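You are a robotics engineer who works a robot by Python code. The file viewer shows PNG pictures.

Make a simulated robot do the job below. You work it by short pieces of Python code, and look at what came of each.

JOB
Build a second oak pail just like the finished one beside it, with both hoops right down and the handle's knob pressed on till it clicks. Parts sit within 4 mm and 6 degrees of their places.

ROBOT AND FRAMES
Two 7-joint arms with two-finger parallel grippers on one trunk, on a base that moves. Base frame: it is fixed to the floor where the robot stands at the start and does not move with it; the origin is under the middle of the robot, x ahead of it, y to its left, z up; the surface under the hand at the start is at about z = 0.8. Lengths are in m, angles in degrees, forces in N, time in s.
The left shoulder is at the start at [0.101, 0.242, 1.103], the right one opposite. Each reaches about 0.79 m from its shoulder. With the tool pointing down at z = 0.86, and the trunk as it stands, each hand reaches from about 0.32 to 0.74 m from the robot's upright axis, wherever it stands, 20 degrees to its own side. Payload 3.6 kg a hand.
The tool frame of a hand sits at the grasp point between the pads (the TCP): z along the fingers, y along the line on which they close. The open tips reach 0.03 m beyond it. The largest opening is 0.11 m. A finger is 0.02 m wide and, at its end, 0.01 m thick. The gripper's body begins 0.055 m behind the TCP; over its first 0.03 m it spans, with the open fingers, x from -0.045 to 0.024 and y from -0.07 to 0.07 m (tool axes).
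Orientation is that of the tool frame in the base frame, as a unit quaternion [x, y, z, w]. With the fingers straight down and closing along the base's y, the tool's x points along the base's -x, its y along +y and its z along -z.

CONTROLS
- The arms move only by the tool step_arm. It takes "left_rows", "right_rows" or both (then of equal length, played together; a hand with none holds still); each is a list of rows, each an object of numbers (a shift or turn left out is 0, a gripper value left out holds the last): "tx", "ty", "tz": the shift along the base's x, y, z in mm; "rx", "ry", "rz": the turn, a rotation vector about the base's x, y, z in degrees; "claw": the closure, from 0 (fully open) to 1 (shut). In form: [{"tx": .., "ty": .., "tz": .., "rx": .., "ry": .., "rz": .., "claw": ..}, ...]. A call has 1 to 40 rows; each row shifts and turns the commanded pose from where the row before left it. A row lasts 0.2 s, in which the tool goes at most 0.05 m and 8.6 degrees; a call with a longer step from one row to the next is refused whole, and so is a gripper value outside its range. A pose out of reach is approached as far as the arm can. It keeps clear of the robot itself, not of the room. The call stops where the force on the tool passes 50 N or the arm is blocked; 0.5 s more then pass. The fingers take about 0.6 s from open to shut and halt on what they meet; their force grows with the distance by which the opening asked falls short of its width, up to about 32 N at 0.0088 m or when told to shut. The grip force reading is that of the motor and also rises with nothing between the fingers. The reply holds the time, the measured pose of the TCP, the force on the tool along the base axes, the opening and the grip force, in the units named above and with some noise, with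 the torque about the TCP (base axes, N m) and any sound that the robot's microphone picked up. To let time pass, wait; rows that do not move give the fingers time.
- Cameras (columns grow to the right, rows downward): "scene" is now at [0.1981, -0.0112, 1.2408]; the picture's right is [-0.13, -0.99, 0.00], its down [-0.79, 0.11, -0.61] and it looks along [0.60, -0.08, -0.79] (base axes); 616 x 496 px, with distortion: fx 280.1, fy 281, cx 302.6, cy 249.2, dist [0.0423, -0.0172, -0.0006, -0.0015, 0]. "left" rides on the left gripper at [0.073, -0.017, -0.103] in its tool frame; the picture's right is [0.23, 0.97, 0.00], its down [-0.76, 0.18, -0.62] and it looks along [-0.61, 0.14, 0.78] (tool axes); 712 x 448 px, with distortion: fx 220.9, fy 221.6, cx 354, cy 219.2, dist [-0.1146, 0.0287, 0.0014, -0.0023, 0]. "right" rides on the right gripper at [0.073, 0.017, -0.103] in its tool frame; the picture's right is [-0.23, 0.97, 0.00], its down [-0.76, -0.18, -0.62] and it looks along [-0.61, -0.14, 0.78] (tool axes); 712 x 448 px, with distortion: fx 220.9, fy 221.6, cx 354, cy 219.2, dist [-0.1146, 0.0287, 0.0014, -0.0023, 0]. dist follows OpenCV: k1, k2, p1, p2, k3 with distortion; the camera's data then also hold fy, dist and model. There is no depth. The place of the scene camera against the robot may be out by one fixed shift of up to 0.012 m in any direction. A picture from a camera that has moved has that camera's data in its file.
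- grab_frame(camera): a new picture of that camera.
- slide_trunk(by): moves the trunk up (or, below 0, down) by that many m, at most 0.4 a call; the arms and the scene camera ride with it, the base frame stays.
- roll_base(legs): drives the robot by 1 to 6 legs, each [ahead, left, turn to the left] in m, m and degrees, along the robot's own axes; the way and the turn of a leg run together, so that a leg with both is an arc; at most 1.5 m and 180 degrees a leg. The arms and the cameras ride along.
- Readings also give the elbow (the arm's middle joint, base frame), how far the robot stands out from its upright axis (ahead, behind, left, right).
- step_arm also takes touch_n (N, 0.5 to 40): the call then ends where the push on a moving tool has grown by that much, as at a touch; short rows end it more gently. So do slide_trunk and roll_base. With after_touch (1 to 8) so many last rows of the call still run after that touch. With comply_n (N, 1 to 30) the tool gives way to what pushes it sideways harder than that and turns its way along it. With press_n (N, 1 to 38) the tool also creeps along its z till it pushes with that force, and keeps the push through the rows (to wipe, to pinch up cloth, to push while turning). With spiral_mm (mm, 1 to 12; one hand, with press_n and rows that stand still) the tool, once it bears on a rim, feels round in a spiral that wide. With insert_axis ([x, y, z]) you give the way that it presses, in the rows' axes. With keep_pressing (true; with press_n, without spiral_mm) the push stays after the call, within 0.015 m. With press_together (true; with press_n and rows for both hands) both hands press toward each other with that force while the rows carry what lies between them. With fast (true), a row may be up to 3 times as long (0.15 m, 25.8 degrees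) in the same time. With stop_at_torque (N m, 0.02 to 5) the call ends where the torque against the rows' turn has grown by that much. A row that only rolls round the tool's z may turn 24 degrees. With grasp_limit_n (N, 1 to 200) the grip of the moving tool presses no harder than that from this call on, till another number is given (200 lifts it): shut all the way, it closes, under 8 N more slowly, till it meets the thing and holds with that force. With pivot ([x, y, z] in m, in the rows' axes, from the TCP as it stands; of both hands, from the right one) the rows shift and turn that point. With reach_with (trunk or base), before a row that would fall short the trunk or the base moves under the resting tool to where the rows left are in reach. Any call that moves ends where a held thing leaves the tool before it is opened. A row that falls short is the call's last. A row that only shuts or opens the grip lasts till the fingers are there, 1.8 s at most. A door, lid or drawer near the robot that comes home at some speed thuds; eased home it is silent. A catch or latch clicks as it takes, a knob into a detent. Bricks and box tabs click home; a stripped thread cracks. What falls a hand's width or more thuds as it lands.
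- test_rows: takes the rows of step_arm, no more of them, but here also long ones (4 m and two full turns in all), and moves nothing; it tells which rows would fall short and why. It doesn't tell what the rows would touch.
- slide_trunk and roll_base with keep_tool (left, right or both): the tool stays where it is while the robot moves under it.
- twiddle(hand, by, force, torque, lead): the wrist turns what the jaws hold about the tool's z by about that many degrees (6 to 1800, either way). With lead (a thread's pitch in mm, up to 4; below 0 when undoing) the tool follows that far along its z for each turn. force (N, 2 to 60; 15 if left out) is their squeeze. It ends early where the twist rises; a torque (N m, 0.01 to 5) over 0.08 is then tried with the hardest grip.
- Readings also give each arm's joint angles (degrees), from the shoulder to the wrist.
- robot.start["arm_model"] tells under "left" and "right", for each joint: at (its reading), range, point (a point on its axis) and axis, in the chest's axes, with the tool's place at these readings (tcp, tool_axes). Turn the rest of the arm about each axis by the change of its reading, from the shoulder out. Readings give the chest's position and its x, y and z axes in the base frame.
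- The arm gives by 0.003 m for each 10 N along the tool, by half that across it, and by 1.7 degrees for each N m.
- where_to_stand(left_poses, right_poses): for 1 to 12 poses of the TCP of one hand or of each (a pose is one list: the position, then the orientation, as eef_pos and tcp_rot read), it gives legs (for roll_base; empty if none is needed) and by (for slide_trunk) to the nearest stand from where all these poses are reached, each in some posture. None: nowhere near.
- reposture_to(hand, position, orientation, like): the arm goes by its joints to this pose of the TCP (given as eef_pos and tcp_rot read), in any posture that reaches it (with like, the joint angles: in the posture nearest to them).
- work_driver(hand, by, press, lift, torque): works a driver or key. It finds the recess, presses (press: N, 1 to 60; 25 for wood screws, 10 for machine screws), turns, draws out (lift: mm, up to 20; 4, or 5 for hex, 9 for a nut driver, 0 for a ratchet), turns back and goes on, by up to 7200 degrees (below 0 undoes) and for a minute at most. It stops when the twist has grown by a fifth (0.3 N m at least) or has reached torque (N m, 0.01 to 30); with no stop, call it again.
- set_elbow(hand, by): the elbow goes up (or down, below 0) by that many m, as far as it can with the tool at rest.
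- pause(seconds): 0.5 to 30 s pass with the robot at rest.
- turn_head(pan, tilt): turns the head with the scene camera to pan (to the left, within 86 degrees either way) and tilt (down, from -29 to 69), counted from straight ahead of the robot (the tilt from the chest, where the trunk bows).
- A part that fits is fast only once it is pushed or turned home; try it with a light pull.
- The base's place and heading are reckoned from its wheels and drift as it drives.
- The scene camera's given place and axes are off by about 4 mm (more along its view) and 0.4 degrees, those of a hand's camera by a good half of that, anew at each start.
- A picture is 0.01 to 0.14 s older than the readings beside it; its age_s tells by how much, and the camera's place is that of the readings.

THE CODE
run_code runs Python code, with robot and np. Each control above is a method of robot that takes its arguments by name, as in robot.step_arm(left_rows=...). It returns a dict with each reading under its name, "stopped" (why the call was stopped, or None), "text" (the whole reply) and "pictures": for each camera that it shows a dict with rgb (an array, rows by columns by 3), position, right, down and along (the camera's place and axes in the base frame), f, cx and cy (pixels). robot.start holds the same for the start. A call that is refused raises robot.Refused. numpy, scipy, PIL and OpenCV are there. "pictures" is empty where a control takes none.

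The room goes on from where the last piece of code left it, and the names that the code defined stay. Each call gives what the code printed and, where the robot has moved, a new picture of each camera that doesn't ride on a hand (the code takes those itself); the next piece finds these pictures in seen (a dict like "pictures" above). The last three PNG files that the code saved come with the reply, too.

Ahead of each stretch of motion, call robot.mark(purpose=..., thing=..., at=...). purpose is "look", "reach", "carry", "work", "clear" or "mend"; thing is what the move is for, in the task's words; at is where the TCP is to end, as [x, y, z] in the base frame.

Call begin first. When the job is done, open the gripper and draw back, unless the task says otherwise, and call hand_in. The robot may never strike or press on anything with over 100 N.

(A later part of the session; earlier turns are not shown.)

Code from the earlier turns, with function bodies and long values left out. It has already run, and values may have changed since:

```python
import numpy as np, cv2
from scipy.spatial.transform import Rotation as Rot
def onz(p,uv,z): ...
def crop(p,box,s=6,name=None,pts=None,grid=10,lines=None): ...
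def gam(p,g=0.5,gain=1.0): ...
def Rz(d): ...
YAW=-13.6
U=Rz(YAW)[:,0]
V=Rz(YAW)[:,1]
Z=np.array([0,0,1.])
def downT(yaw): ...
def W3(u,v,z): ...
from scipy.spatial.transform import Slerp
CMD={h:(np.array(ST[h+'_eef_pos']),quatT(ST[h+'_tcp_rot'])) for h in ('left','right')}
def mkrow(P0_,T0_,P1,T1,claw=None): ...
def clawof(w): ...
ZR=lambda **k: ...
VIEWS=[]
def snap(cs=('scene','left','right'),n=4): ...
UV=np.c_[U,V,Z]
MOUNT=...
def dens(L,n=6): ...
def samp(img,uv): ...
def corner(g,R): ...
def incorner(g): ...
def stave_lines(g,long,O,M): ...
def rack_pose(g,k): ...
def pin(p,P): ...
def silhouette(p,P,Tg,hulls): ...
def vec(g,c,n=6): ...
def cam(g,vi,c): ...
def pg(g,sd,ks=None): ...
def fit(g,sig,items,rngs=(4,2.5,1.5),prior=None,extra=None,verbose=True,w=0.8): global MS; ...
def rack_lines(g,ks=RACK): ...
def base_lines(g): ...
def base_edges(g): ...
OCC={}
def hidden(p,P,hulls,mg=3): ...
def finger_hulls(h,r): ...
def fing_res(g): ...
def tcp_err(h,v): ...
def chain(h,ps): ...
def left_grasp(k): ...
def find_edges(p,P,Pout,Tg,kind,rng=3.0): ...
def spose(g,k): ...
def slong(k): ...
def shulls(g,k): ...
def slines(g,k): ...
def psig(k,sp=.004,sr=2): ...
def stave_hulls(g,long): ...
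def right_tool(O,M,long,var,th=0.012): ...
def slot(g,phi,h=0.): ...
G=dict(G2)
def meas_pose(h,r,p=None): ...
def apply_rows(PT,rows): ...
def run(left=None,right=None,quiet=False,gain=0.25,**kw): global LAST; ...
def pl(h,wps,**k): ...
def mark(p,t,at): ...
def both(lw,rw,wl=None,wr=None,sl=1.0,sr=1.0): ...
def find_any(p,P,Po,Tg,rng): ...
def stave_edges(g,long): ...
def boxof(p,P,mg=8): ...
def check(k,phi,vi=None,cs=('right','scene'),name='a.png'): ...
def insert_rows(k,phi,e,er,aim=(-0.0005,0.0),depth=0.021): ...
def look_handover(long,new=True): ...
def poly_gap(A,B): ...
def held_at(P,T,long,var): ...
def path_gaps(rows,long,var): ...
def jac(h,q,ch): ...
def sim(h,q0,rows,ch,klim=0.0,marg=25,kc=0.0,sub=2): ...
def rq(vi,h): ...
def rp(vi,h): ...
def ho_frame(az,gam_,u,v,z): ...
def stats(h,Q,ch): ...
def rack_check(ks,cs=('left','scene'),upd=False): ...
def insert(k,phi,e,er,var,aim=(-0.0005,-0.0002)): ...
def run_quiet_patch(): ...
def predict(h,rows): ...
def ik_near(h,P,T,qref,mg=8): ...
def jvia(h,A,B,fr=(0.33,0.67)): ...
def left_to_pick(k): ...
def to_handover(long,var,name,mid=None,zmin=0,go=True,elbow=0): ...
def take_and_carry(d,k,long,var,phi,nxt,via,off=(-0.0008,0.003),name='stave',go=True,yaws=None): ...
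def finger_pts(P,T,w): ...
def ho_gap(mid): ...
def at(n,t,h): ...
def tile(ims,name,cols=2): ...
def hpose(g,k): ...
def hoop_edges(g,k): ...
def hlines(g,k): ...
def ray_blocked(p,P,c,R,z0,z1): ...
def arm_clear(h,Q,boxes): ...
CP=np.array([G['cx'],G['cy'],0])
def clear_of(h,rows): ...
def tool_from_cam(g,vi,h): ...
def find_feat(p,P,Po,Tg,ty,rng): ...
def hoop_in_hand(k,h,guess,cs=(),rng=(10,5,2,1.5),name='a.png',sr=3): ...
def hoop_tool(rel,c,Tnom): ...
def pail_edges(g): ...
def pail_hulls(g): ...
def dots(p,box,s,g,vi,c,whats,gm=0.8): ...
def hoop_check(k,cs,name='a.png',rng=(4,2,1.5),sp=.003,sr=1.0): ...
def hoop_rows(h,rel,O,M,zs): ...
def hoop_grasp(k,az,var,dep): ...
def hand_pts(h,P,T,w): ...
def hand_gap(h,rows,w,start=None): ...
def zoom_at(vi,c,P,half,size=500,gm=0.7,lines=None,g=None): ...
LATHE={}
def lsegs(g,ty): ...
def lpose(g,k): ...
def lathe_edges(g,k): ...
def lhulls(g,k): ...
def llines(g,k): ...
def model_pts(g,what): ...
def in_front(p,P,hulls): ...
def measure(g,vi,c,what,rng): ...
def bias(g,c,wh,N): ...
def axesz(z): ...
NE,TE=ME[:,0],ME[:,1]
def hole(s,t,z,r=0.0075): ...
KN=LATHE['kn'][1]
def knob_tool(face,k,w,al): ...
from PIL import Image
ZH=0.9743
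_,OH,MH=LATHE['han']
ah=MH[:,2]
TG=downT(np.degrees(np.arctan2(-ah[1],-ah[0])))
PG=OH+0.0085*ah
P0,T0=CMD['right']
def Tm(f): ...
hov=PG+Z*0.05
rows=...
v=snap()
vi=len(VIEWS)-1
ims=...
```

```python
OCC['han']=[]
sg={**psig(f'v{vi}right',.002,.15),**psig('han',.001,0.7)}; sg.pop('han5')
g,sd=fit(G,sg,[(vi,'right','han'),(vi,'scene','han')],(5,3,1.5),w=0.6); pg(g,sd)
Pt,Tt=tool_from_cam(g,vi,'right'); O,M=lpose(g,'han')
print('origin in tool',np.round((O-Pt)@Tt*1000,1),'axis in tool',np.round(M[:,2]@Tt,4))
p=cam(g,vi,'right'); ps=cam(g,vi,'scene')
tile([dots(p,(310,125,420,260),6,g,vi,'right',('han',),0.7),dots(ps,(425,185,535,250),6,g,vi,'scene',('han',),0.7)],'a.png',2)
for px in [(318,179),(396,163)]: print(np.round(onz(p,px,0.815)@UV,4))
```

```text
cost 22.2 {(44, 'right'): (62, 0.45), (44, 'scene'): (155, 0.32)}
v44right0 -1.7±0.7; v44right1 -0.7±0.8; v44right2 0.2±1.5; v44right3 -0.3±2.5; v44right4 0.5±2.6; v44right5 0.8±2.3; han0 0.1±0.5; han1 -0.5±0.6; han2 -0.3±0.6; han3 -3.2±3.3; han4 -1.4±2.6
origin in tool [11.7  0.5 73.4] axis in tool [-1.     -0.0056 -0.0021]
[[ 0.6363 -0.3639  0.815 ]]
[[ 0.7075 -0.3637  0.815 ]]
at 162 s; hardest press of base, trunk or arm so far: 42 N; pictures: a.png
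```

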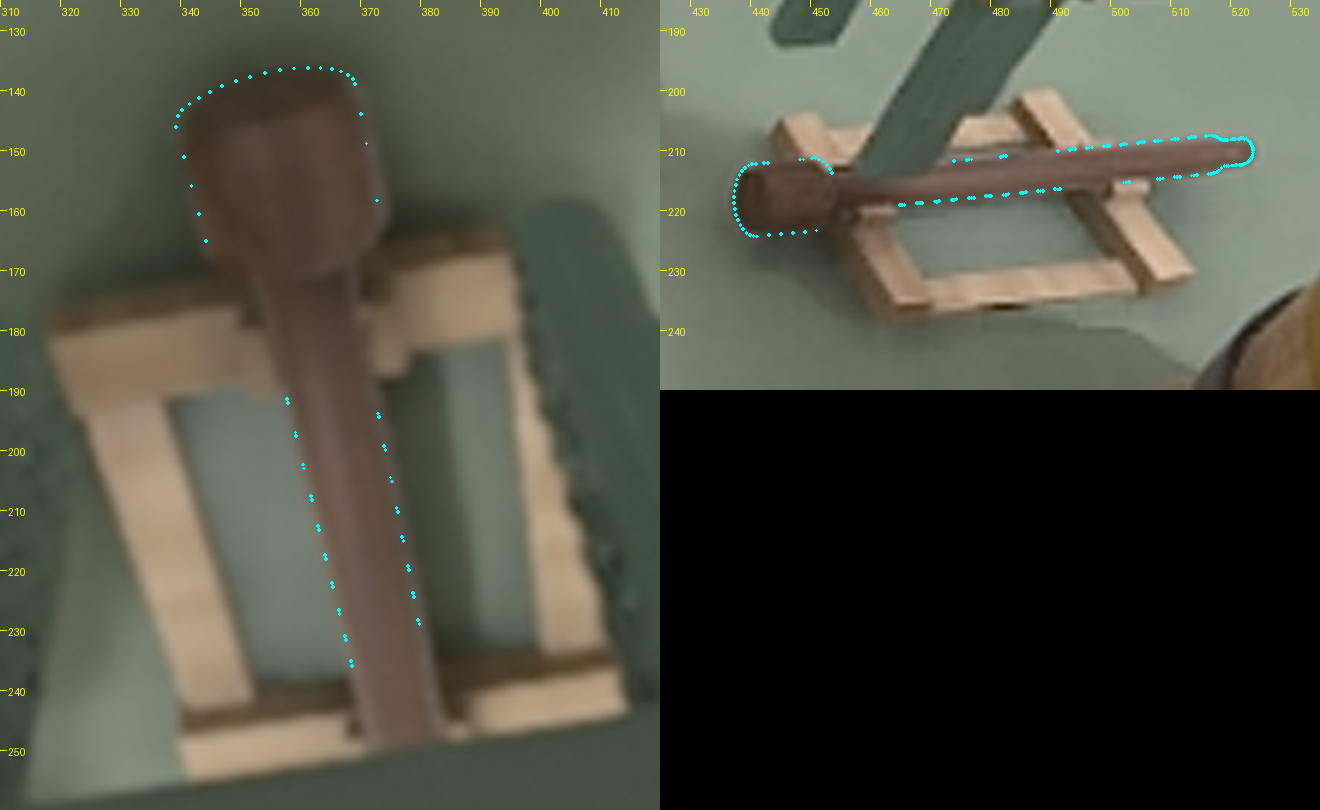

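```python
P0,T0=CMD['right']
PG=P0+T0@np.array([0.0032,-0.0004,0.0524])
mark('reach','handle',PG)
rows=pl('right',[(PG,T0)],n=4,w=0.042)+[ZR(claw=1.0)]
r=run(right=rows,grasp_limit_n=200)
v=snap(('scene','right')); vi=len(VIEWS)-1
tile([zoom_at(vi,'right',OH+0.02*ah,0.05,lines=llines(G,'han')),zoom_at(vi,'scene',OH+0.07*ah,0.09,lines=llines(G,'han'))],'a.png',2)
```

```text
t 164.1 rows 5 stopped: None
 right uvz [ 0.6749 -0.3437  0.8401] err [-1.  -1.3  0.3] [0.03 0.03 0.23] F [ 1.1 -0.6  1.3] Tq [-0.04 -0.06 -0.01] w 0.0245 gf 31.7 q [ 118   50 -125   86 -101   79  -82]
at 164 s; hardest press of base, trunk or arm so far: 42 N; pictures: scene, a.png
```

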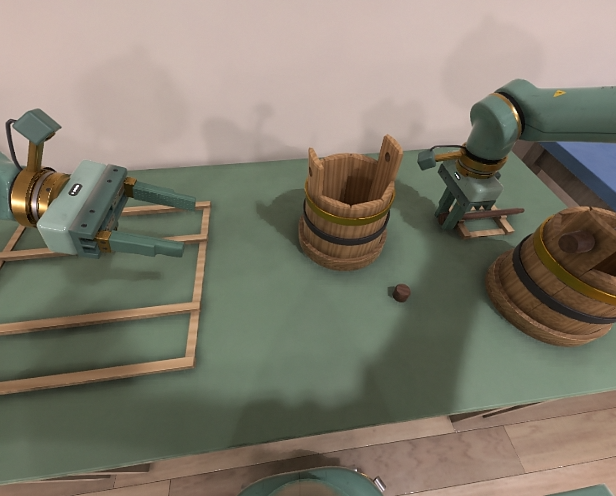

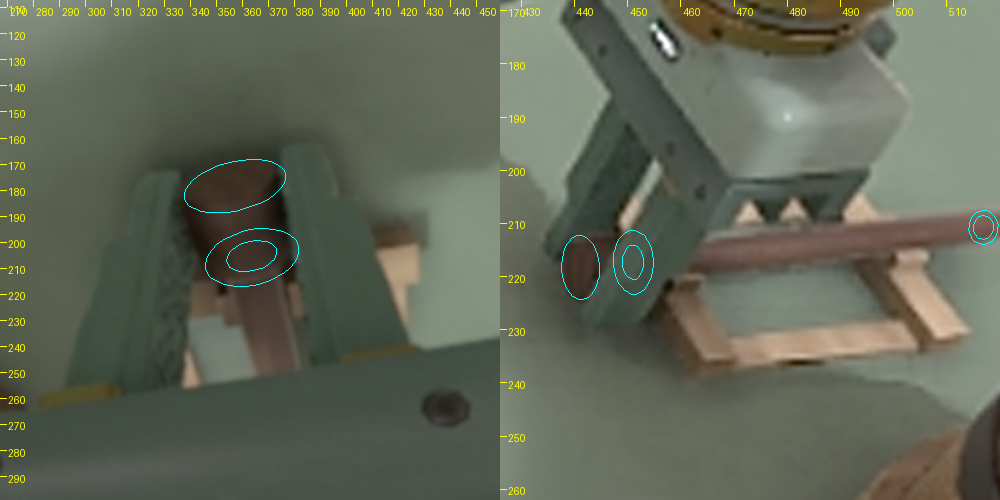

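```python
HIN=(np.array([0.0085,0.001,0.021]),np.array([-1.,0,0]))
TI=downT(np.degrees(np.arctan2(NE[1],NE[0])))
LH=G['Hl']+G['Rl']+G['Tl']
def ins_tcp(stip): return CP+(stip+LH)*NE+ZH*Z-TI@HIN[0]
print(CP, ins_tcp(0.080)@UV)
P0,T0=CMD['right']
PS=ins_tcp(0.080)
rowsR=pl('right',[(P0+0.06*Z,T0),(W3(0.674,-0.33,1.0),T0),(W3(0.672,-0.25,1.062),T0),(W3(0.655,-0.05,1.062),TI),(PS-0.02*NE+0.05*Z,TI),(PS,TI)])
print(len(rowsR)); clear_of('right',rowsR)
PLo,TLo=CMD['left']; print('left az',np.degrees(np.arctan2(TLo[:,2]@V,TLo[:,2]@U)))
HP=CP+0.0697*NE+ZH*Z
fake={'right_eef_pos':PS,'right_tcp_rot':Rot.from_matrix(TI).as_quat(),'right_grip_width':0.0245}
for (u_,v_,z_,az) in [(0.47,0.14,0.985,20),(0.48,0.16,0.985,15),(0.48,0.18,0.985,10),(0.48,0.16,0.985,0),(0.49,0.2,0.985,10),(0.48,0.12,0.985,30)]:
    PL,TL=W3(u_,v_,z_),Rz(az)@TLo
    rl=pl('left',[(PL,TL)]); print((u_,v_,z_,az),len(rl)); predict('left',rl)
    A=hand_pts('left',PL,TL,0.05); B=hand_pts('right',PS,TI,0.0245); pc=PL+TL@MOUNT['left'][0]
    try: occ=in_front({'position':pc},np.array([HP+d for d in (0*Z,0.015*TE,-0.015*TE,0.015*Z,-0.015*Z,0.03*NE,0.08*NE)]),finger_hulls('right',fake))
    except Exception as e: occ=e
    print('   gap',round(np.linalg.norm(A[:,None]-B[None],axis=2).min()*1000),'cam',np.round(pc@UV,3),occ)
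```

```text
[ 0.6244 -0.2824  0.    ] [0.6349 0.1161 0.9953]
18
 predict right: lowest elbow [ 0.43  -0.456  1.137] lowest wrist 1.030 margin 10 (j2) end [ 126  -13 -108   59  -90  100  -64]
  clearance (finished ears, finished body, new pail, table) [0.032 0.062 0.089 0.095]
left az -94.974824851421
(0.47, 0.14, 0.985, 20) 4
 predict left: lowest elbow [0.354 0.482 0.935] lowest wrist 1.041 margin -5 (j4) end [ 18  70 -10 149 109 -44 167]
   gap 78 cam [0.468 0.214 1.089] [False False False False False False False]
(0.48, 0.16, 0.985, 15) 4
 predict left: lowest elbow [0.375 0.468 0.936] lowest wrist 1.041 margin 2 (j4) end [ 16  68  -5 142 127 -53 154]
   gap 77 cam [0.484 0.234 1.089] [False False False False False False False]
(0.48, 0.18, 0.985, 10) 4
 predict left: lowest elbow [0.375 0.468 0.936] lowest wrist 1.041 margin 6 (j4) end [ 13  69  -1 138 139 -60 146]
   gap 82 cam [0.491 0.253 1.089] [False False False False False False False]
(0.48, 0.16, 0.985, 0) 4
 predict left: lowest elbow [0.375 0.468 0.936] lowest wrist 1.041 margin 11 (j4) end [ 30  62 -15 133 144 -72 148]
   gap 68 cam [0.503 0.23  1.089] [False False False  True False False False]
(0.49, 0.2, 0.985, 10) 4
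 predict left: lowest elbow [0.375 0.468 0.936] lowest wrist 1.041 margin 10 (j4) end [ 11  70   3 134 145 -64 142]
   gap 82 cam [0.501 0.273 1.089] [False False False False False False False]
(0.48, 0.12, 0.985, 30) 6
 predict left: lowest elbow [0.364 0.475 0.934] lowest wrist 1.041 margin -25 (j7) end [ 24  63 -18 154  81 -48 197]
   gap 70 cam [0.465 0.192 1.089] [False False False False False False False]
at 164 s; hardest press of base, trunk or arm so far: 42 N; pictures: none, as the robot has not moved
```

```python
for (u_,v_,z_,az) in [(0.50,0.17,0.975,0),(0.505,0.19,0.975,5),(0.51,0.17,0.975,5),(0.515,0.16,0.975,8),(0.52,0.17,0.975,13.7),(0.51,0.15,0.975,5)]:
    PL,TL=W3(u_,v_,z_),Rz(az)@TLo
    rl=pl('left',[(PL,TL)]); print((u_,v_,z_,az),len(rl)); predict('left',rl)
    A=hand_pts('left',PL,TL,0.045); B=hand_pts('right',PS,TI,0.0245); pc=PL+TL@MOUNT['left'][0]
    occ=in_front({'position':pc},np.array([HP+d for d in (0*Z,0.015*TE,-0.015*TE,0.015*Z,-0.015*Z,0.03*NE,0.08*NE)]),finger_hulls('right',fake))
    print('   gap',round(np.linalg.norm(A[:,None]-B[None],axis=2).min()*1000),'cam',np.round(pc@UV,3),occ)
```

```text
(0.5, 0.17, 0.975, 0) 3
 predict left: lowest elbow [0.375 0.468 0.936] lowest wrist 1.041 margin 16 (j4) end [ 32  61 -17 128 145 -75 146]
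   gap 65 cam [0.523 0.24  1.079] [False False False False False False False]
(0.505, 0.19, 0.975, 5) 3
 predict left: lowest elbow [0.375 0.468 0.936] lowest wrist 1.041 margin 16 (j4) end [ 25  65 -11 128 145 -71 143]
   gap 69 cam [0.522 0.262 1.079] [False False False False False False  True]
(0.51, 0.17, 0.975, 5) 2
 predict left: lowest elbow [0.375 0.468 0.936] lowest wrist 1.041 margin 15 (j4) end [ 30  61 -16 129 141 -70 147]
   gap 64 cam [0.527 0.242 1.079] [False False False False False False  True]
(0.515, 0.16, 0.975, 8) 2
 predict left: lowest elbow [0.375 0.468 0.936] lowest wrist 1.041 margin 14 (j4) end [ 31  60 -17 130 135 -66 151]
   gap 59 cam [0.528 0.233 1.079] [False False False False False False False]
(0.52, 0.17, 0.975, 13.7) 2
 predict left: lowest elbow [0.375 0.468 0.936] lowest wrist 1.041 margin 11 (j4) end [ 26  63 -13 133 131 -61 152]
   gap 56 cam [0.526 0.244 1.079] [False False False False False False  True]
(0.51, 0.15, 0.975, 5) 2
 predict left: lowest elbow [0.375 0.468 0.936] lowest wrist 1.041 margin 14 (j4) end [ 34  58 -19 130 136 -69 151]
   gap 60 cam [0.527 0.222 1.079] [False False False  True False False False]
at 164 s; hardest press of base, trunk or arm so far: 42 N; pictures: none, as the robot has not moved
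```

```python
PL,TL=W3(0.505,0.16,0.975),Rz(5)@TLo
rl=pl('left',[(PL,TL)],n=6,w=0.045)
mark('carry','handle',PS)
r=run(left=[ZR(),ZR()]+rl,right=rowsR)
v=snap(n=6); vi=len(VIEWS)-1
Pr,Tr=CMD['right']; LATHE['han']=('H',Pr+Tr@HIN[0],axesz(Tr@HIN[1]))
Ls=llines(G,'han')+[hole(s,0,ZH) for s in(0.0697,-0.0582)]
tile([zoom_at(vi,'scene',HP+0.05*NE,0.14,700,lines=Ls),zoom_at(vi,'left',HP+0.05*NE,0.08,700,lines=Ls)],'a.png',2)
Image.fromarray(v['right']['rgb'].astype(np.uint8)).save('b.png')
```

```text
t 168.1 rows 18 stopped: None
 left uvz [0.5052 0.1612 0.9743] err [ 0.2  1.2 -0.7] [ 0.15  0.05 -0.27] F [ 0.1 -0.5  0.3] Tq [0.02 0.   0.02] w 0.0455 gf 0.0 q [ 31  60 -17 130 138 -69 149]
 right uvz [0.6341 0.1168 0.9958] err [-0.8  0.7  0.5] [ 0.02 -0.08 -0.07] F [ 0.4  0.3 -0.3] Tq [ 0.01 -0.02 -0.03] w 0.0245 gf 31.9 q [ 126  -13 -108   58  -90  100  -64]
at 168 s; hardest press of base, trunk or arm so far: 42 N; pictures: scene, a.png, b.png
```

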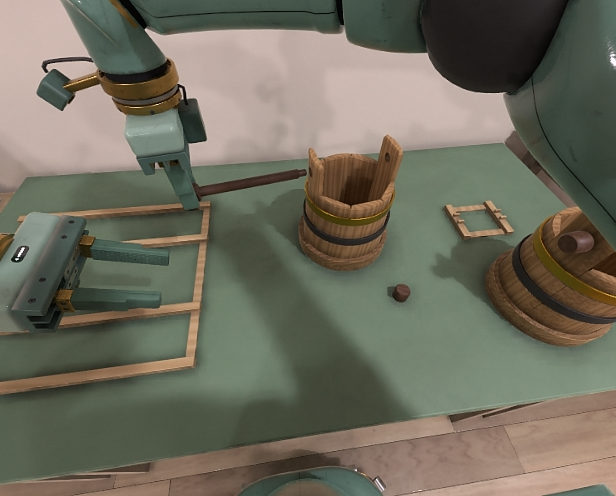

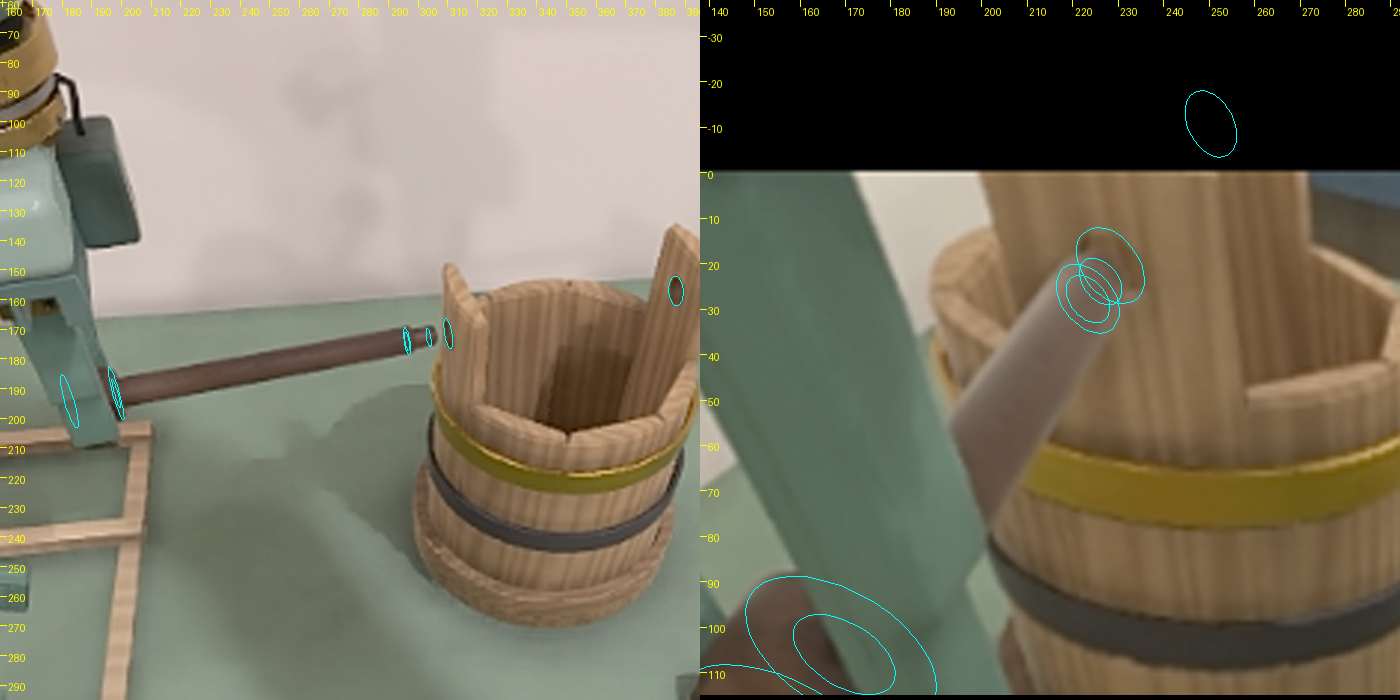

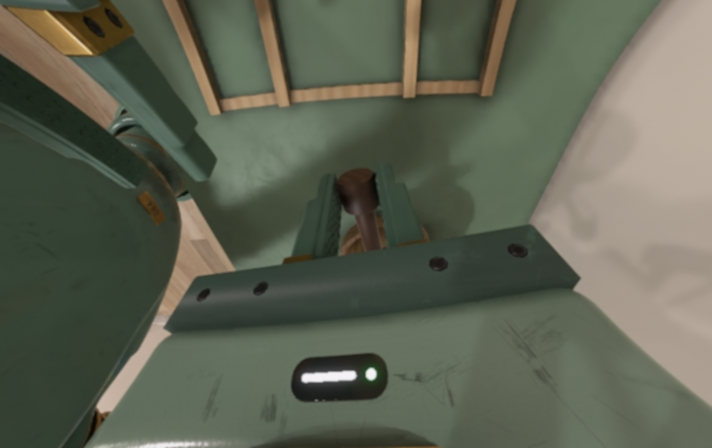

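```python
sg={**psig(f'v{vi}left',.0015,.15),**psig(f'v{vi}scene',.0008,.08)}
g1,sd=fit(G,sg,[(vi,'left','pail'),(vi,'scene','pail')],(3,2,1.5),w=0.6); pg(g1,sd)
sg=psig('han',.003,0.7); sg.pop('han5')
g2,sd=fit(g1,sg,[(vi,'scene','han')],(4,2,1.5),w=0.6); pg(g2,sd)
def stz(P): d=P-CP; return np.round(np.array([d@NE,d@TE,d[2]-ZH])*1000,1)
O,M=lpose(g2,'han'); print('origin',stz(O),'tip',stz(O+LH*M[:,2]))
Ls=llines(g2,'han')+[hole(s,0,ZH) for s in(0.0697,-0.0582)]
p=cam(g2,vi,'left'); ps=cam(g2,vi,'scene')
tile([crop(gam(p,0.8),(185,0,255,70),9),crop(gam(p,0.8),(185,0,255,70),9,lines=Ls),crop(gam(ps,0.8),(280,150,325,195),14),crop(gam(ps,0.8),(280,150,325,195),14,lines=Ls)],'a.png',2)
```

```text
cost 8.9 {(46, 'left'): (51, 0.26), (46, 'scene'): (77, 0.32)}
v46left0 -0.5±0.9; v46left1 0.0±0.7; v46left2 0.5±0.9; v46left3 -0.1±2.1; v46left4 -0.3±2.2; v46left5 -0.6±2.2; v46scene0 0.2±0.5; v46scene1 -0.2±0.6; v46scene2 -0.4±0.5; v46scene3 0.0±1.1; v46scene4 0.1±1.1; v46scene5 -0.0±1.2
cost 10.1 {(46, 'scene'): (154, 0.26)}
han0 -2.8±1.2; han1 2.1±0.9; han2 1.1±0.3; han3 -7.9±7.2; han4 -2.6±9.0
origin [254.5   2.9   2.2] tip [79.1  3.4  3.6]
at 168 s; hardest press of base, trunk or arm so far: 42 N; pictures: a.png
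```

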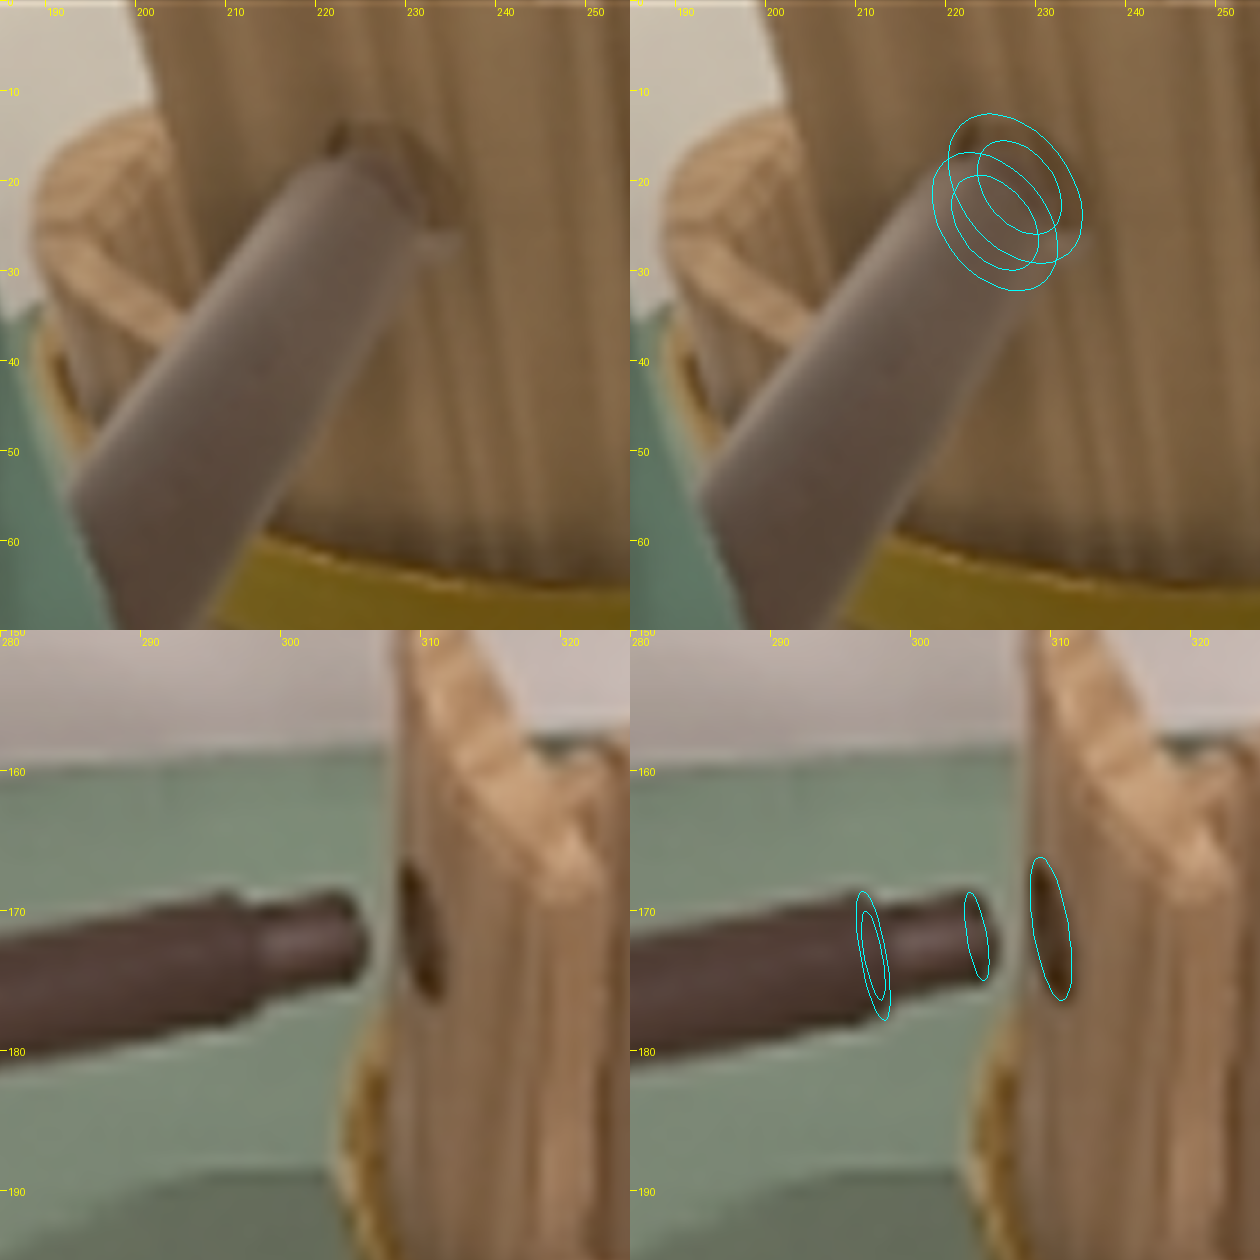

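```python
def chroma(p,lo,hi):
    im=p['rgb'].astype(float); c=(im[...,2]+2)/(im[...,0]+2); q=dict(p); q['rgb']=np.repeat(np.clip((c-lo)/(hi-lo)*255,0,255)[...,None],3,2).astype(np.uint8); return q
def hl(t0,z0,t1,z1,s1=0.0791):
    a=CP+(s1+LH)*NE+t0*1e-3*TE+(ZH+z0*1e-3)*Z; b=CP+s1*NE+t1*1e-3*TE+(ZH+z1*1e-3)*Z
    LATHE['tmp']=('H',a,axesz(b-a)); return llines(G,'tmp')
H0=[hole(0.0697,0,ZH)]
ims=[crop(chroma(p,.45,.8),(205,5,245,45),11)]+[crop(gam(p,0.8),(205,5,245,45),11,lines=hl(k,k*0.75,k,k*0.7+1.2)[-1:]+H0) for k in(0,1.7)]
ims+=[crop(gam(p,0.6),(110,70,220,180),4)]+[crop(gam(p,0.6),(110,70,220,180),4,lines=hl(k,k*0.75,k,k*0.7+1.2)[:2]) for k in(0,1.7)]
tile(ims,'a.png',3)
```

```text
at 168 s; hardest press of base, trunk or arm so far: 42 N; pictures: a.png
```

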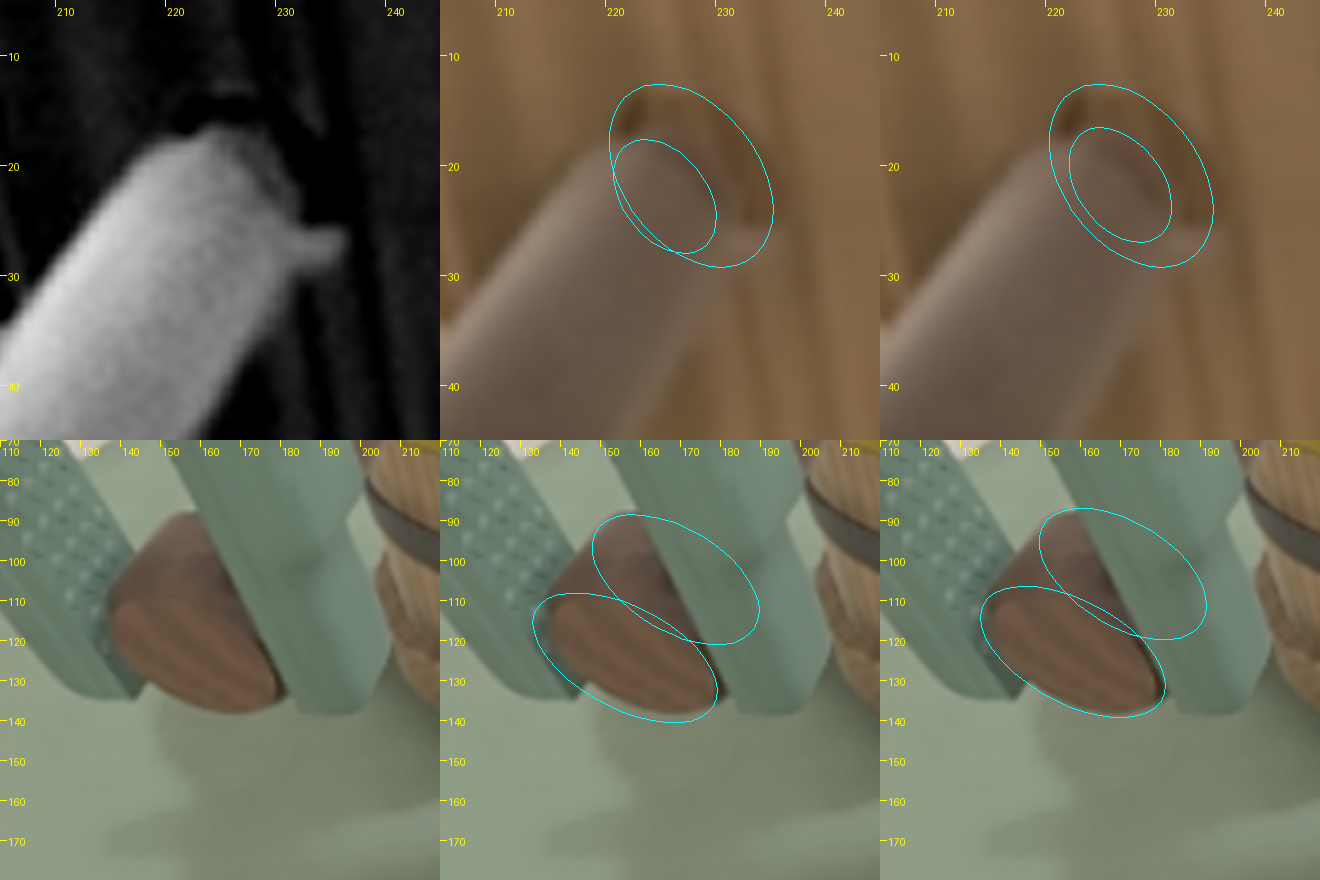

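```python
P0,T0=CMD['right']
ax=np.cross(-NE,-Z)   # turning about this lowers the tip
T1=Rot.from_rotvec(np.radians(0.2)*ax).as_matrix()@T0
P1=P0-0.0013*TE-0.0016*Z-0.004*NE
rows=[mkrow(P0,T0,P1,T1,None)]+[mkrow(P1,T1,P1-0.005*NE,T1,None) for i in range(6)]
mark('work','handle',P1-0.03*NE)
r=run(right=rows,touch_n=2.5,gain=0)
v=snap(('scene','left'),n=5); vi=len(VIEWS)-1
Ls=[hole(s,0,ZH) for s in(0.0697,-0.0582)]
tile([zoom_at(vi,'scene',HP-0.02*NE,0.11,700,lines=Ls),zoom_at(vi,'left',HP-0.02*Z,0.06,700,lines=Ls)],'a.png',2)
```

```text
t 169.9 rows 7 stopped: None
 right uvz [0.642  0.0836 0.9954] err [0.9 0.7 1.6] [-0.03 -0.12 -0.24] F [-0.7 -0.2 -0.1] Tq [ 0.05  0.02 -0.05] w 0.0245 gf 32.0 q [ 126   -7 -108   65  -91   99  -63]
at 170 s; hardest press of base, trunk or arm so far: 42 N; pictures: scene, a.png
```

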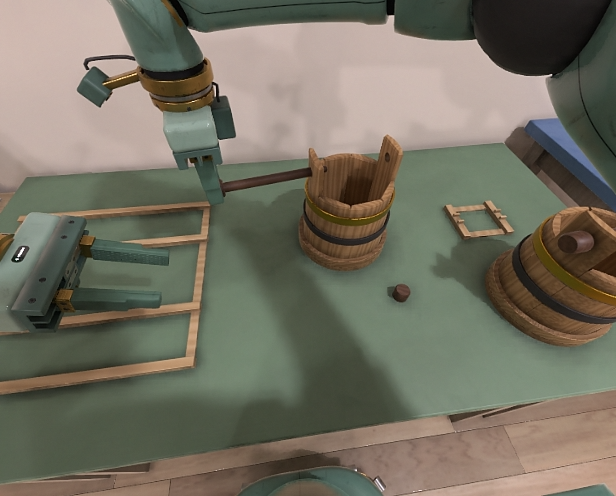

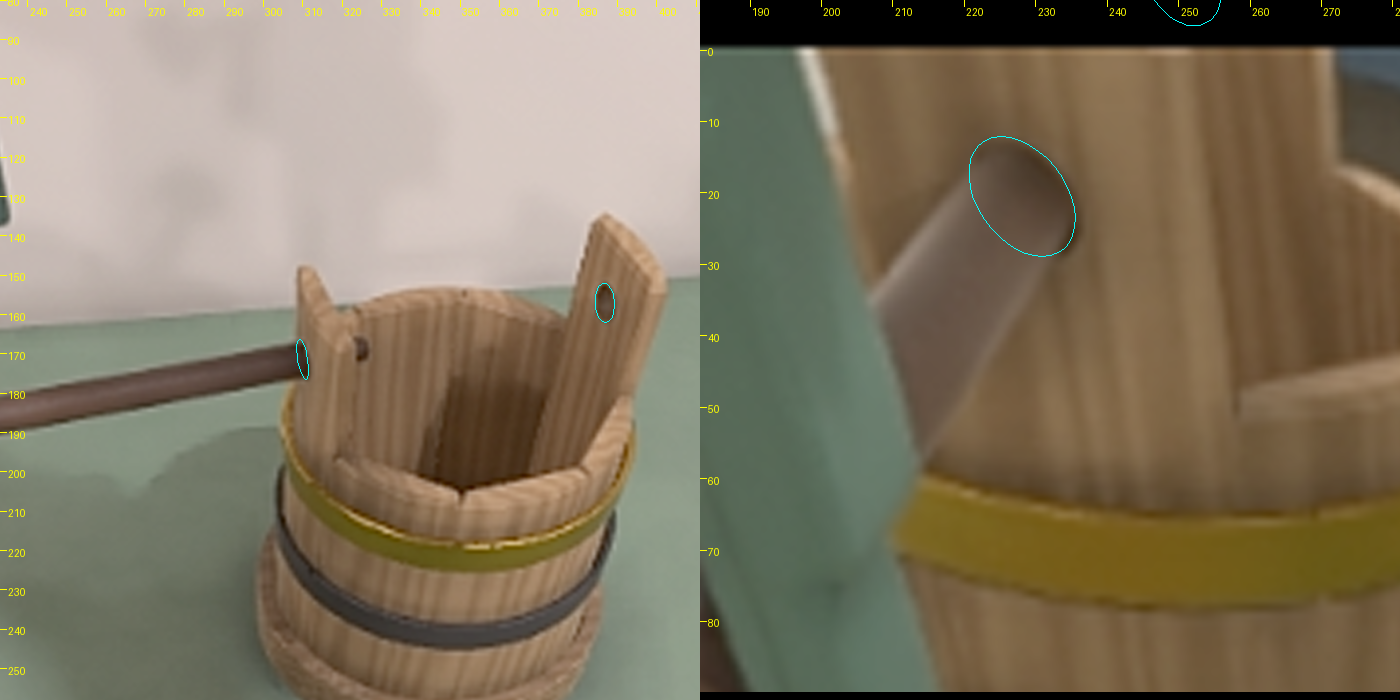

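```python
P0,T0=CMD['right']
mark('work','handle',P0-0.095*NE)
rows=[mkrow(P0,T0,P0-0.005*NE,T0,None) for i in range(19)]
r=run(right=rows,touch_n=3,gain=0)
v=snap(n=5); vi=len(VIEWS)-1
tile([zoom_at(vi,'scene',CP+ZH*Z-0.04*NE,0.04,700,lines=Ls+hl(0,0,0,0,-0.050)),zoom_at(vi,'left',HP-0.02*Z,0.06,700,lines=Ls)],'a.png',2)
Image.fromarray(v['right']['rgb'].astype(np.uint8)).save('b.png')
```

```text
t 174.0 rows 19 stopped: None
 right uvz [ 0.6569 -0.0114  0.9948] err [ 1.3 -0.3  1. ] [-0.1  -0.11 -0.08] F [-0.1  0.5 -1.5] Tq [ 0.03 -0.03  0.01] w 0.0245 gf 31.8 q [ 128    8 -111   79  -91   95  -65]
at 174 s; hardest press of base, trunk or arm so far: 42 N; pictures: scene, a.png, b.png
```

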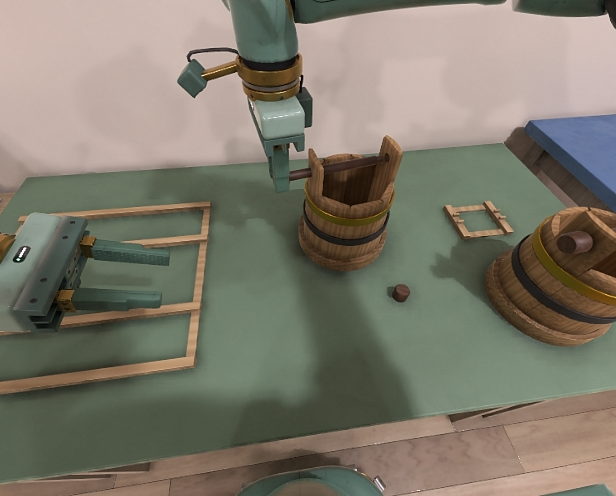

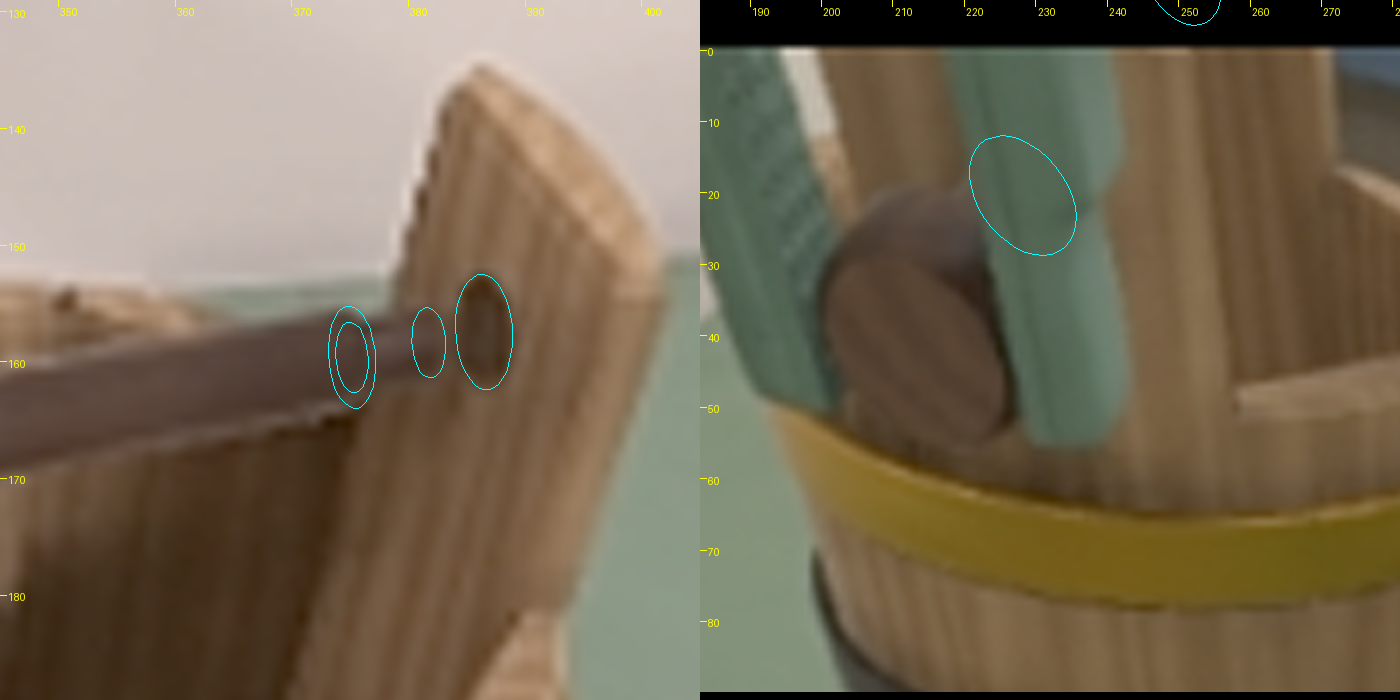

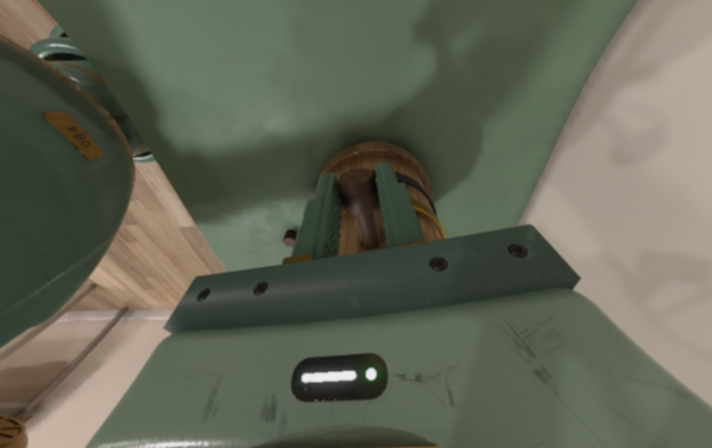

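```python
P0,T0=CMD['right']
mark('work','handle',P0-0.035*NE)
rows=[mkrow(P0,T0,P0-0.005*NE-0.0005*Z,T0,None)]+[mkrow(P0,T0,P0-d*1e-3*NE,T0,None) for d in(5,5,5,5,4,2.5,1.5,1,1,0.7)]
r=run(right=rows,touch_n=2.5,gain=0)
v=snap(n=5); vi=len(VIEWS)-1
tile([zoom_at(vi,'scene',CP+ZH*Z,0.10,700),zoom_at(vi,'left',HP-0.02*Z,0.06,700,lines=Ls)],'a.png',2)
crop(gam(v['right'],.7),(290,130,440,280),5,'b.png')
```

```text
t 176.7 rows 11 stopped: stopped in row 11 (right hand): the force on the tool changed by as much as was asked; the commanded pose now lies on the row's line, as far along as the tool got
 right uvz [ 0.6623 -0.0443  0.9936] err [1.4 2.  0.3] [-0.16 -0.02 -0.19] F [-1.2 -0.1 -1. ] Tq [ 0.07  0.05 -0.06] w 0.0245 gf 32.5 q [ 129   13 -112   82  -91   95  -67]
   stopped in row 11 (right hand) : the force on the tool changed by as much as was asked; the commanded pose now lies on the row's line, as far along as the tool got
at 177 s; hardest press of base, trunk or arm so far: 42 N; pictures: scene, a.png, b.png
```

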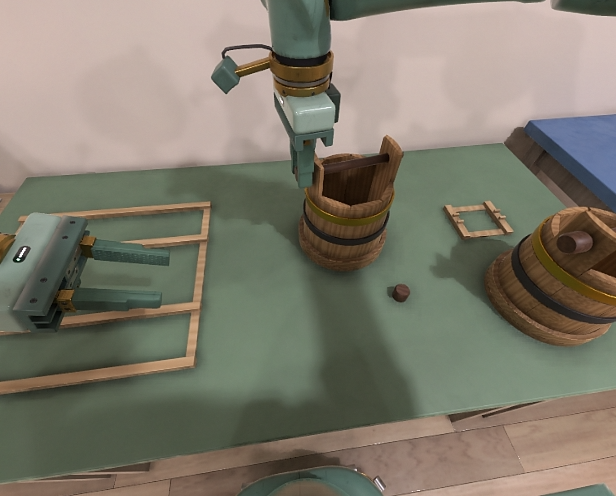

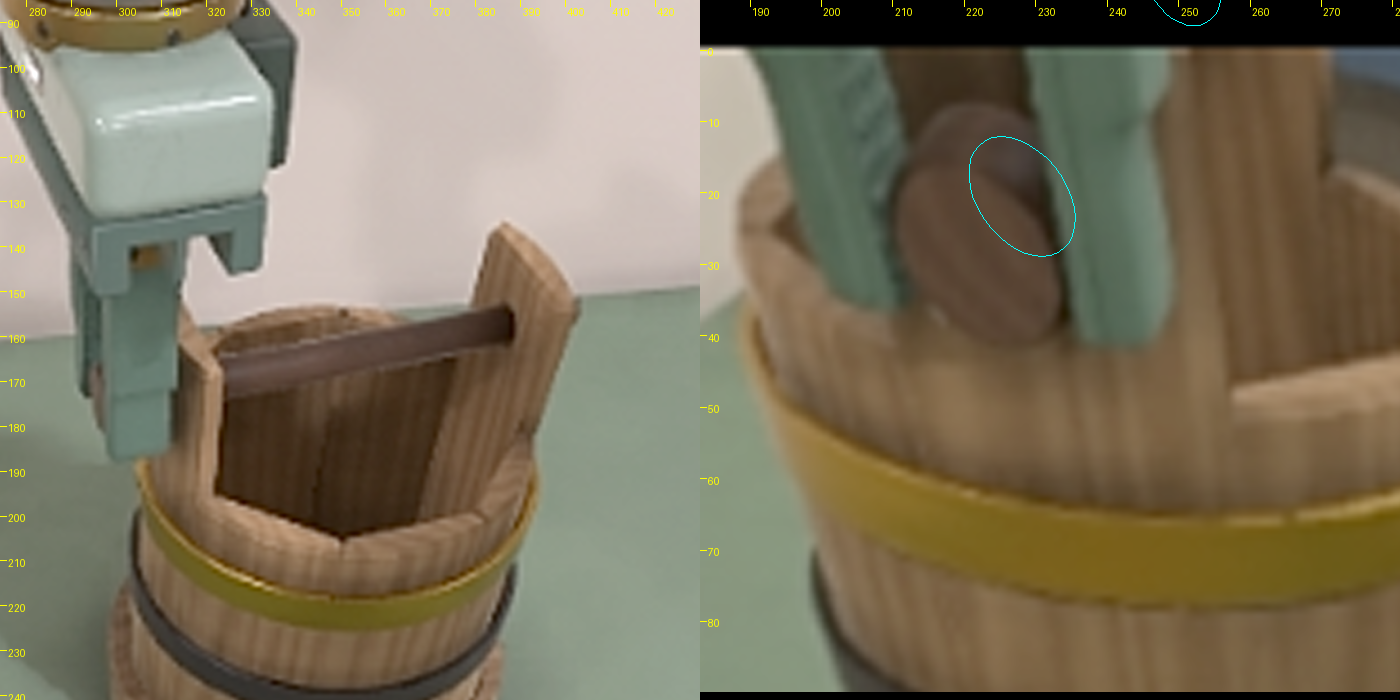

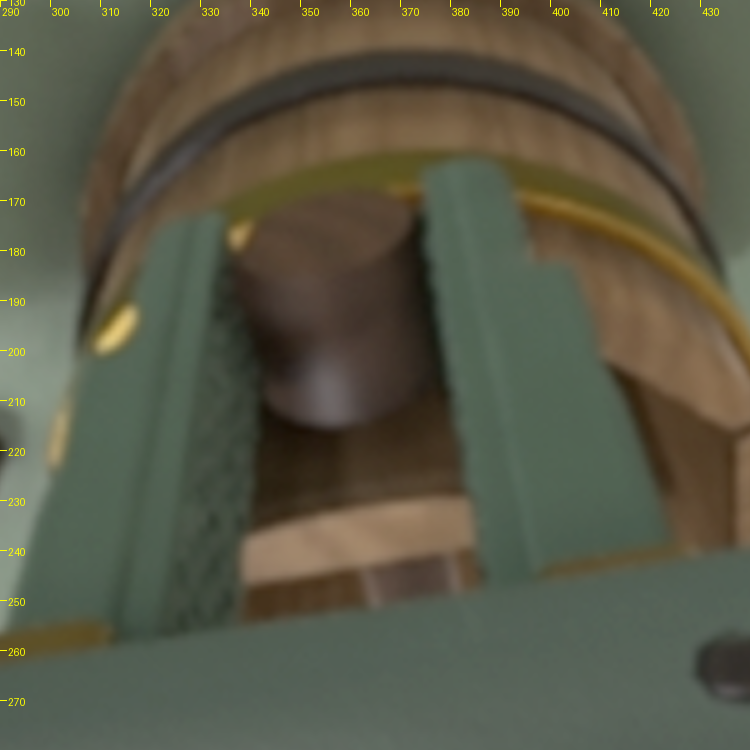

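```python
CMD['right']=(CMD['right'][0]+0.0016*NE,CMD['right'][1])
def knob_tool(face,k,w,al,back=0.003,off=0.004):
    a=np.radians(al); z=k*np.cos(a)-w*np.sin(a); x=k*np.sin(a)+w*np.cos(a); T=np.c_[x,np.cross(z,x),z]
    low=face-back*k+w*off
    return low-T@np.array([0.01,0,0.03]),T
PK,TK=knob_tool(KN,-Z,Rz(YAW+110)[:,0],30)
P0,T0=CMD['right']
def Tm(f): return Slerp([0,1],Rot.from_matrix([T0,TK]))(f).as_matrix()
hovK=PK-0.04*TK[:,2]
rowsR=[ZR(claw=clawof(0.044))]+pl('right',[(P0+0.008*NE+0.032*Z,T0),(W3(0.57,-0.07,1.025),Tm(0.4)),(PK-0.11*TK[:,2],TK),(hovK,TK)],n=13)
print(len(rowsR),PK@UV); clear_of('right',rowsR); hand_gap('right',rowsR,0.044)
PH,TH=knob_tool(HP-0.0007*Z,-NE,Z,20,back=0.005,off=0.006)
hovL=PH+0.035*NE
rowsL=[ZR()]*6+pl('left',[(W3(0.61,0.10,0.982),Rz(-3)@TH),(hovL,TH)],n=8)
print(len(rowsL),PH@UV); clear_of('left',rowsL)
gaps=[]
for i in range(1,15):
    Pa,Ta=apply_rows(CMD['left'],rowsL[:i]); Pb,Tb=apply_rows(CMD['right'],rowsR[:i])
    A=hand_pts('left',Pa,Ta,0.045); B=hand_pts('right',Pb,Tb,0.044); gaps.append(round(np.linalg.norm(A[:,None]-B[None],axis=2).min()*1000))
print(gaps)
print(robot.test_rows(left_rows=rowsL,right_rows=rowsR)['text'][:400])
```

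```text
14 [ 0.5227 -0.1904  0.8357]
 predict right: lowest elbow [ 0.496 -0.28   1.225] lowest wrist 1.036 margin 14 (j3) end [ 132   16 -133  128 -118   92  -35]
  clearance (finished ears, finished body, new pail, table) [0.14  0.182 0.061 0.112]
  hand to (pail, other hand) mm [(3, 159), (7, 165), (11, 161), (7, 150), (0, 144), (28, 138), (48, 127), (40, 114), (42, 109), (50, 104), (44, 107), (25, 122), (19, 134), (17, 140)]
14 [ 0.6572 -0.0226  0.9805]
 predict left: lowest elbow [0.427 0.406 0.927] lowest wrist 1.041 margin 6 (j7) end [ 62  29 -43 104 108 -65 166]
  clearance (finished ears, finished body, new pail, table) [0.42  0.444 0.129 0.05 ]
[159, 165, 161, 150, 144, 138, 123, 100, 80, 95, 110, 104, 98, 94]
every row is in reach
at 177 s; hardest press of base, trunk or arm so far: 42 N; pictures: scene
```

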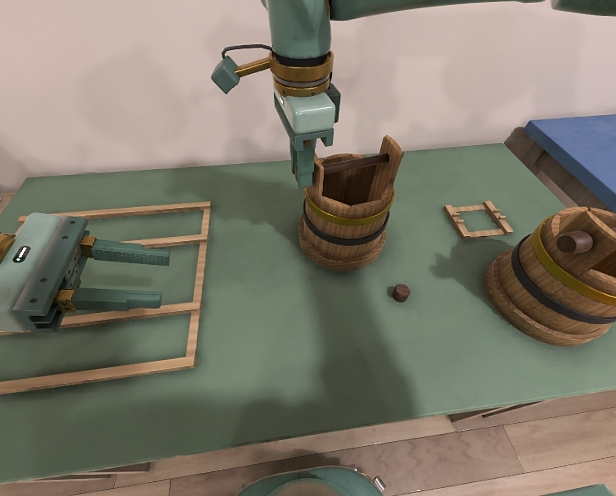

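```python
for al in (10,20,30,40):
    PH,TH=knob_tool(HP-0.0007*Z,-NE,Z,al,back=0.005,off=0.006)
    rl=pl('left',[(W3(0.61,0.10,0.982),Rz(-3)@TH),(PH+0.035*NE,TH),(PH-0.01*NE,TH)]); print(al,np.round(PH@UV,3),end=''); predict('left',rl)
for az in (110,118,125):
    PK,TK=knob_tool(KN,-Z,Rz(YAW+az)[:,0],30); hovK=PK-0.04*TK[:,2]
    rowsR=[ZR(claw=clawof(0.044))]+pl('right',[(P0+0.012*NE+0.036*Z,T0),(P0+0.012*NE+0.05*TE+0.046*Z,Tm(0.15)),(W3(0.535,-0.09,1.01),Tm(0.6)),(PK-0.10*TK[:,2],TK),(PK,TK)],n=13)
    print(az); clear_of('right',rowsR); hand_gap('right',rowsR,0.044)
```

```text
10 [ 0.657 -0.023  0.975] predict left: lowest elbow [0.423 0.365 0.894] lowest wrist 1.009 margin 14 (j4) end [ 56  19 -40  99 106 -58 156]
20 [ 0.657 -0.023  0.98 ] predict left: lowest elbow [0.425 0.408 0.926] lowest wrist 1.041 margin 4 (j7) end [ 65  22 -47 100 103 -63 168]
30 [ 0.657 -0.023  0.986] predict left: lowest elbow [0.346 0.494 0.949] lowest wrist 1.041 margin -6 (j7) end [ 75  24 -55  99 104 -68 178]
40 [ 0.658 -0.025  0.991] predict left: lowest elbow [0.294 0.518 0.954] lowest wrist 1.041 margin -13 (j7) end [ 85  23 -63  97 108 -73 185]
110
 predict right: lowest elbow [ 0.499 -0.307  1.205] lowest wrist 1.002 margin 10 (j3) end [ 127   17 -137  127 -124   90  -33]
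  clearance (finished ears, finished body, new pail, table) [0.11  0.165 0.052 0.078]
  hand to (pail, other hand) mm [(3, 159), (9, 164), (15, 157), (19, 141), (17, 137), (42, 134), (47, 119), (41, 112), (47, 111), (46, 106), (26, 122), (21, 145), (17, 163), (15, 169)]
118
 predict right: lowest elbow [ 0.497 -0.309  1.208] lowest wrist 1.002 margin 9 (j3) end [ 128   17 -138  130 -129   89  -36]
  clearance (finished ears, finished body, new pail, table) [0.11  0.163 0.063 0.078]
  hand to (pail, other hand) mm [(3, 159), (9, 163), (15, 157), (19, 141), (18, 138), (42, 132), (47, 119), (43, 115), (52, 114), (56, 113), (38, 128), (29, 150), (22, 166), (18, 172)]
125
 predict right: lowest elbow [ 0.495 -0.313  1.209] lowest wrist 1.002 margin 6 (j4) end [ 129   18 -139  132 -134   88  -39]
  clearance (finished ears, finished body, new pail, table) [0.107 0.16  0.066 0.078]
  hand to (pail, other hand) mm [(3, 159), (9, 163), (15, 157), (20, 140), (19, 136), (41, 132), (48, 120), (45, 116), (55, 122), (64, 126), (49, 141), (38, 159), (28, 173), (23, 179)]
at 177 s; hardest press of base, trunk or arm so far: 42 N; pictures: none, as the robot has not moved
```

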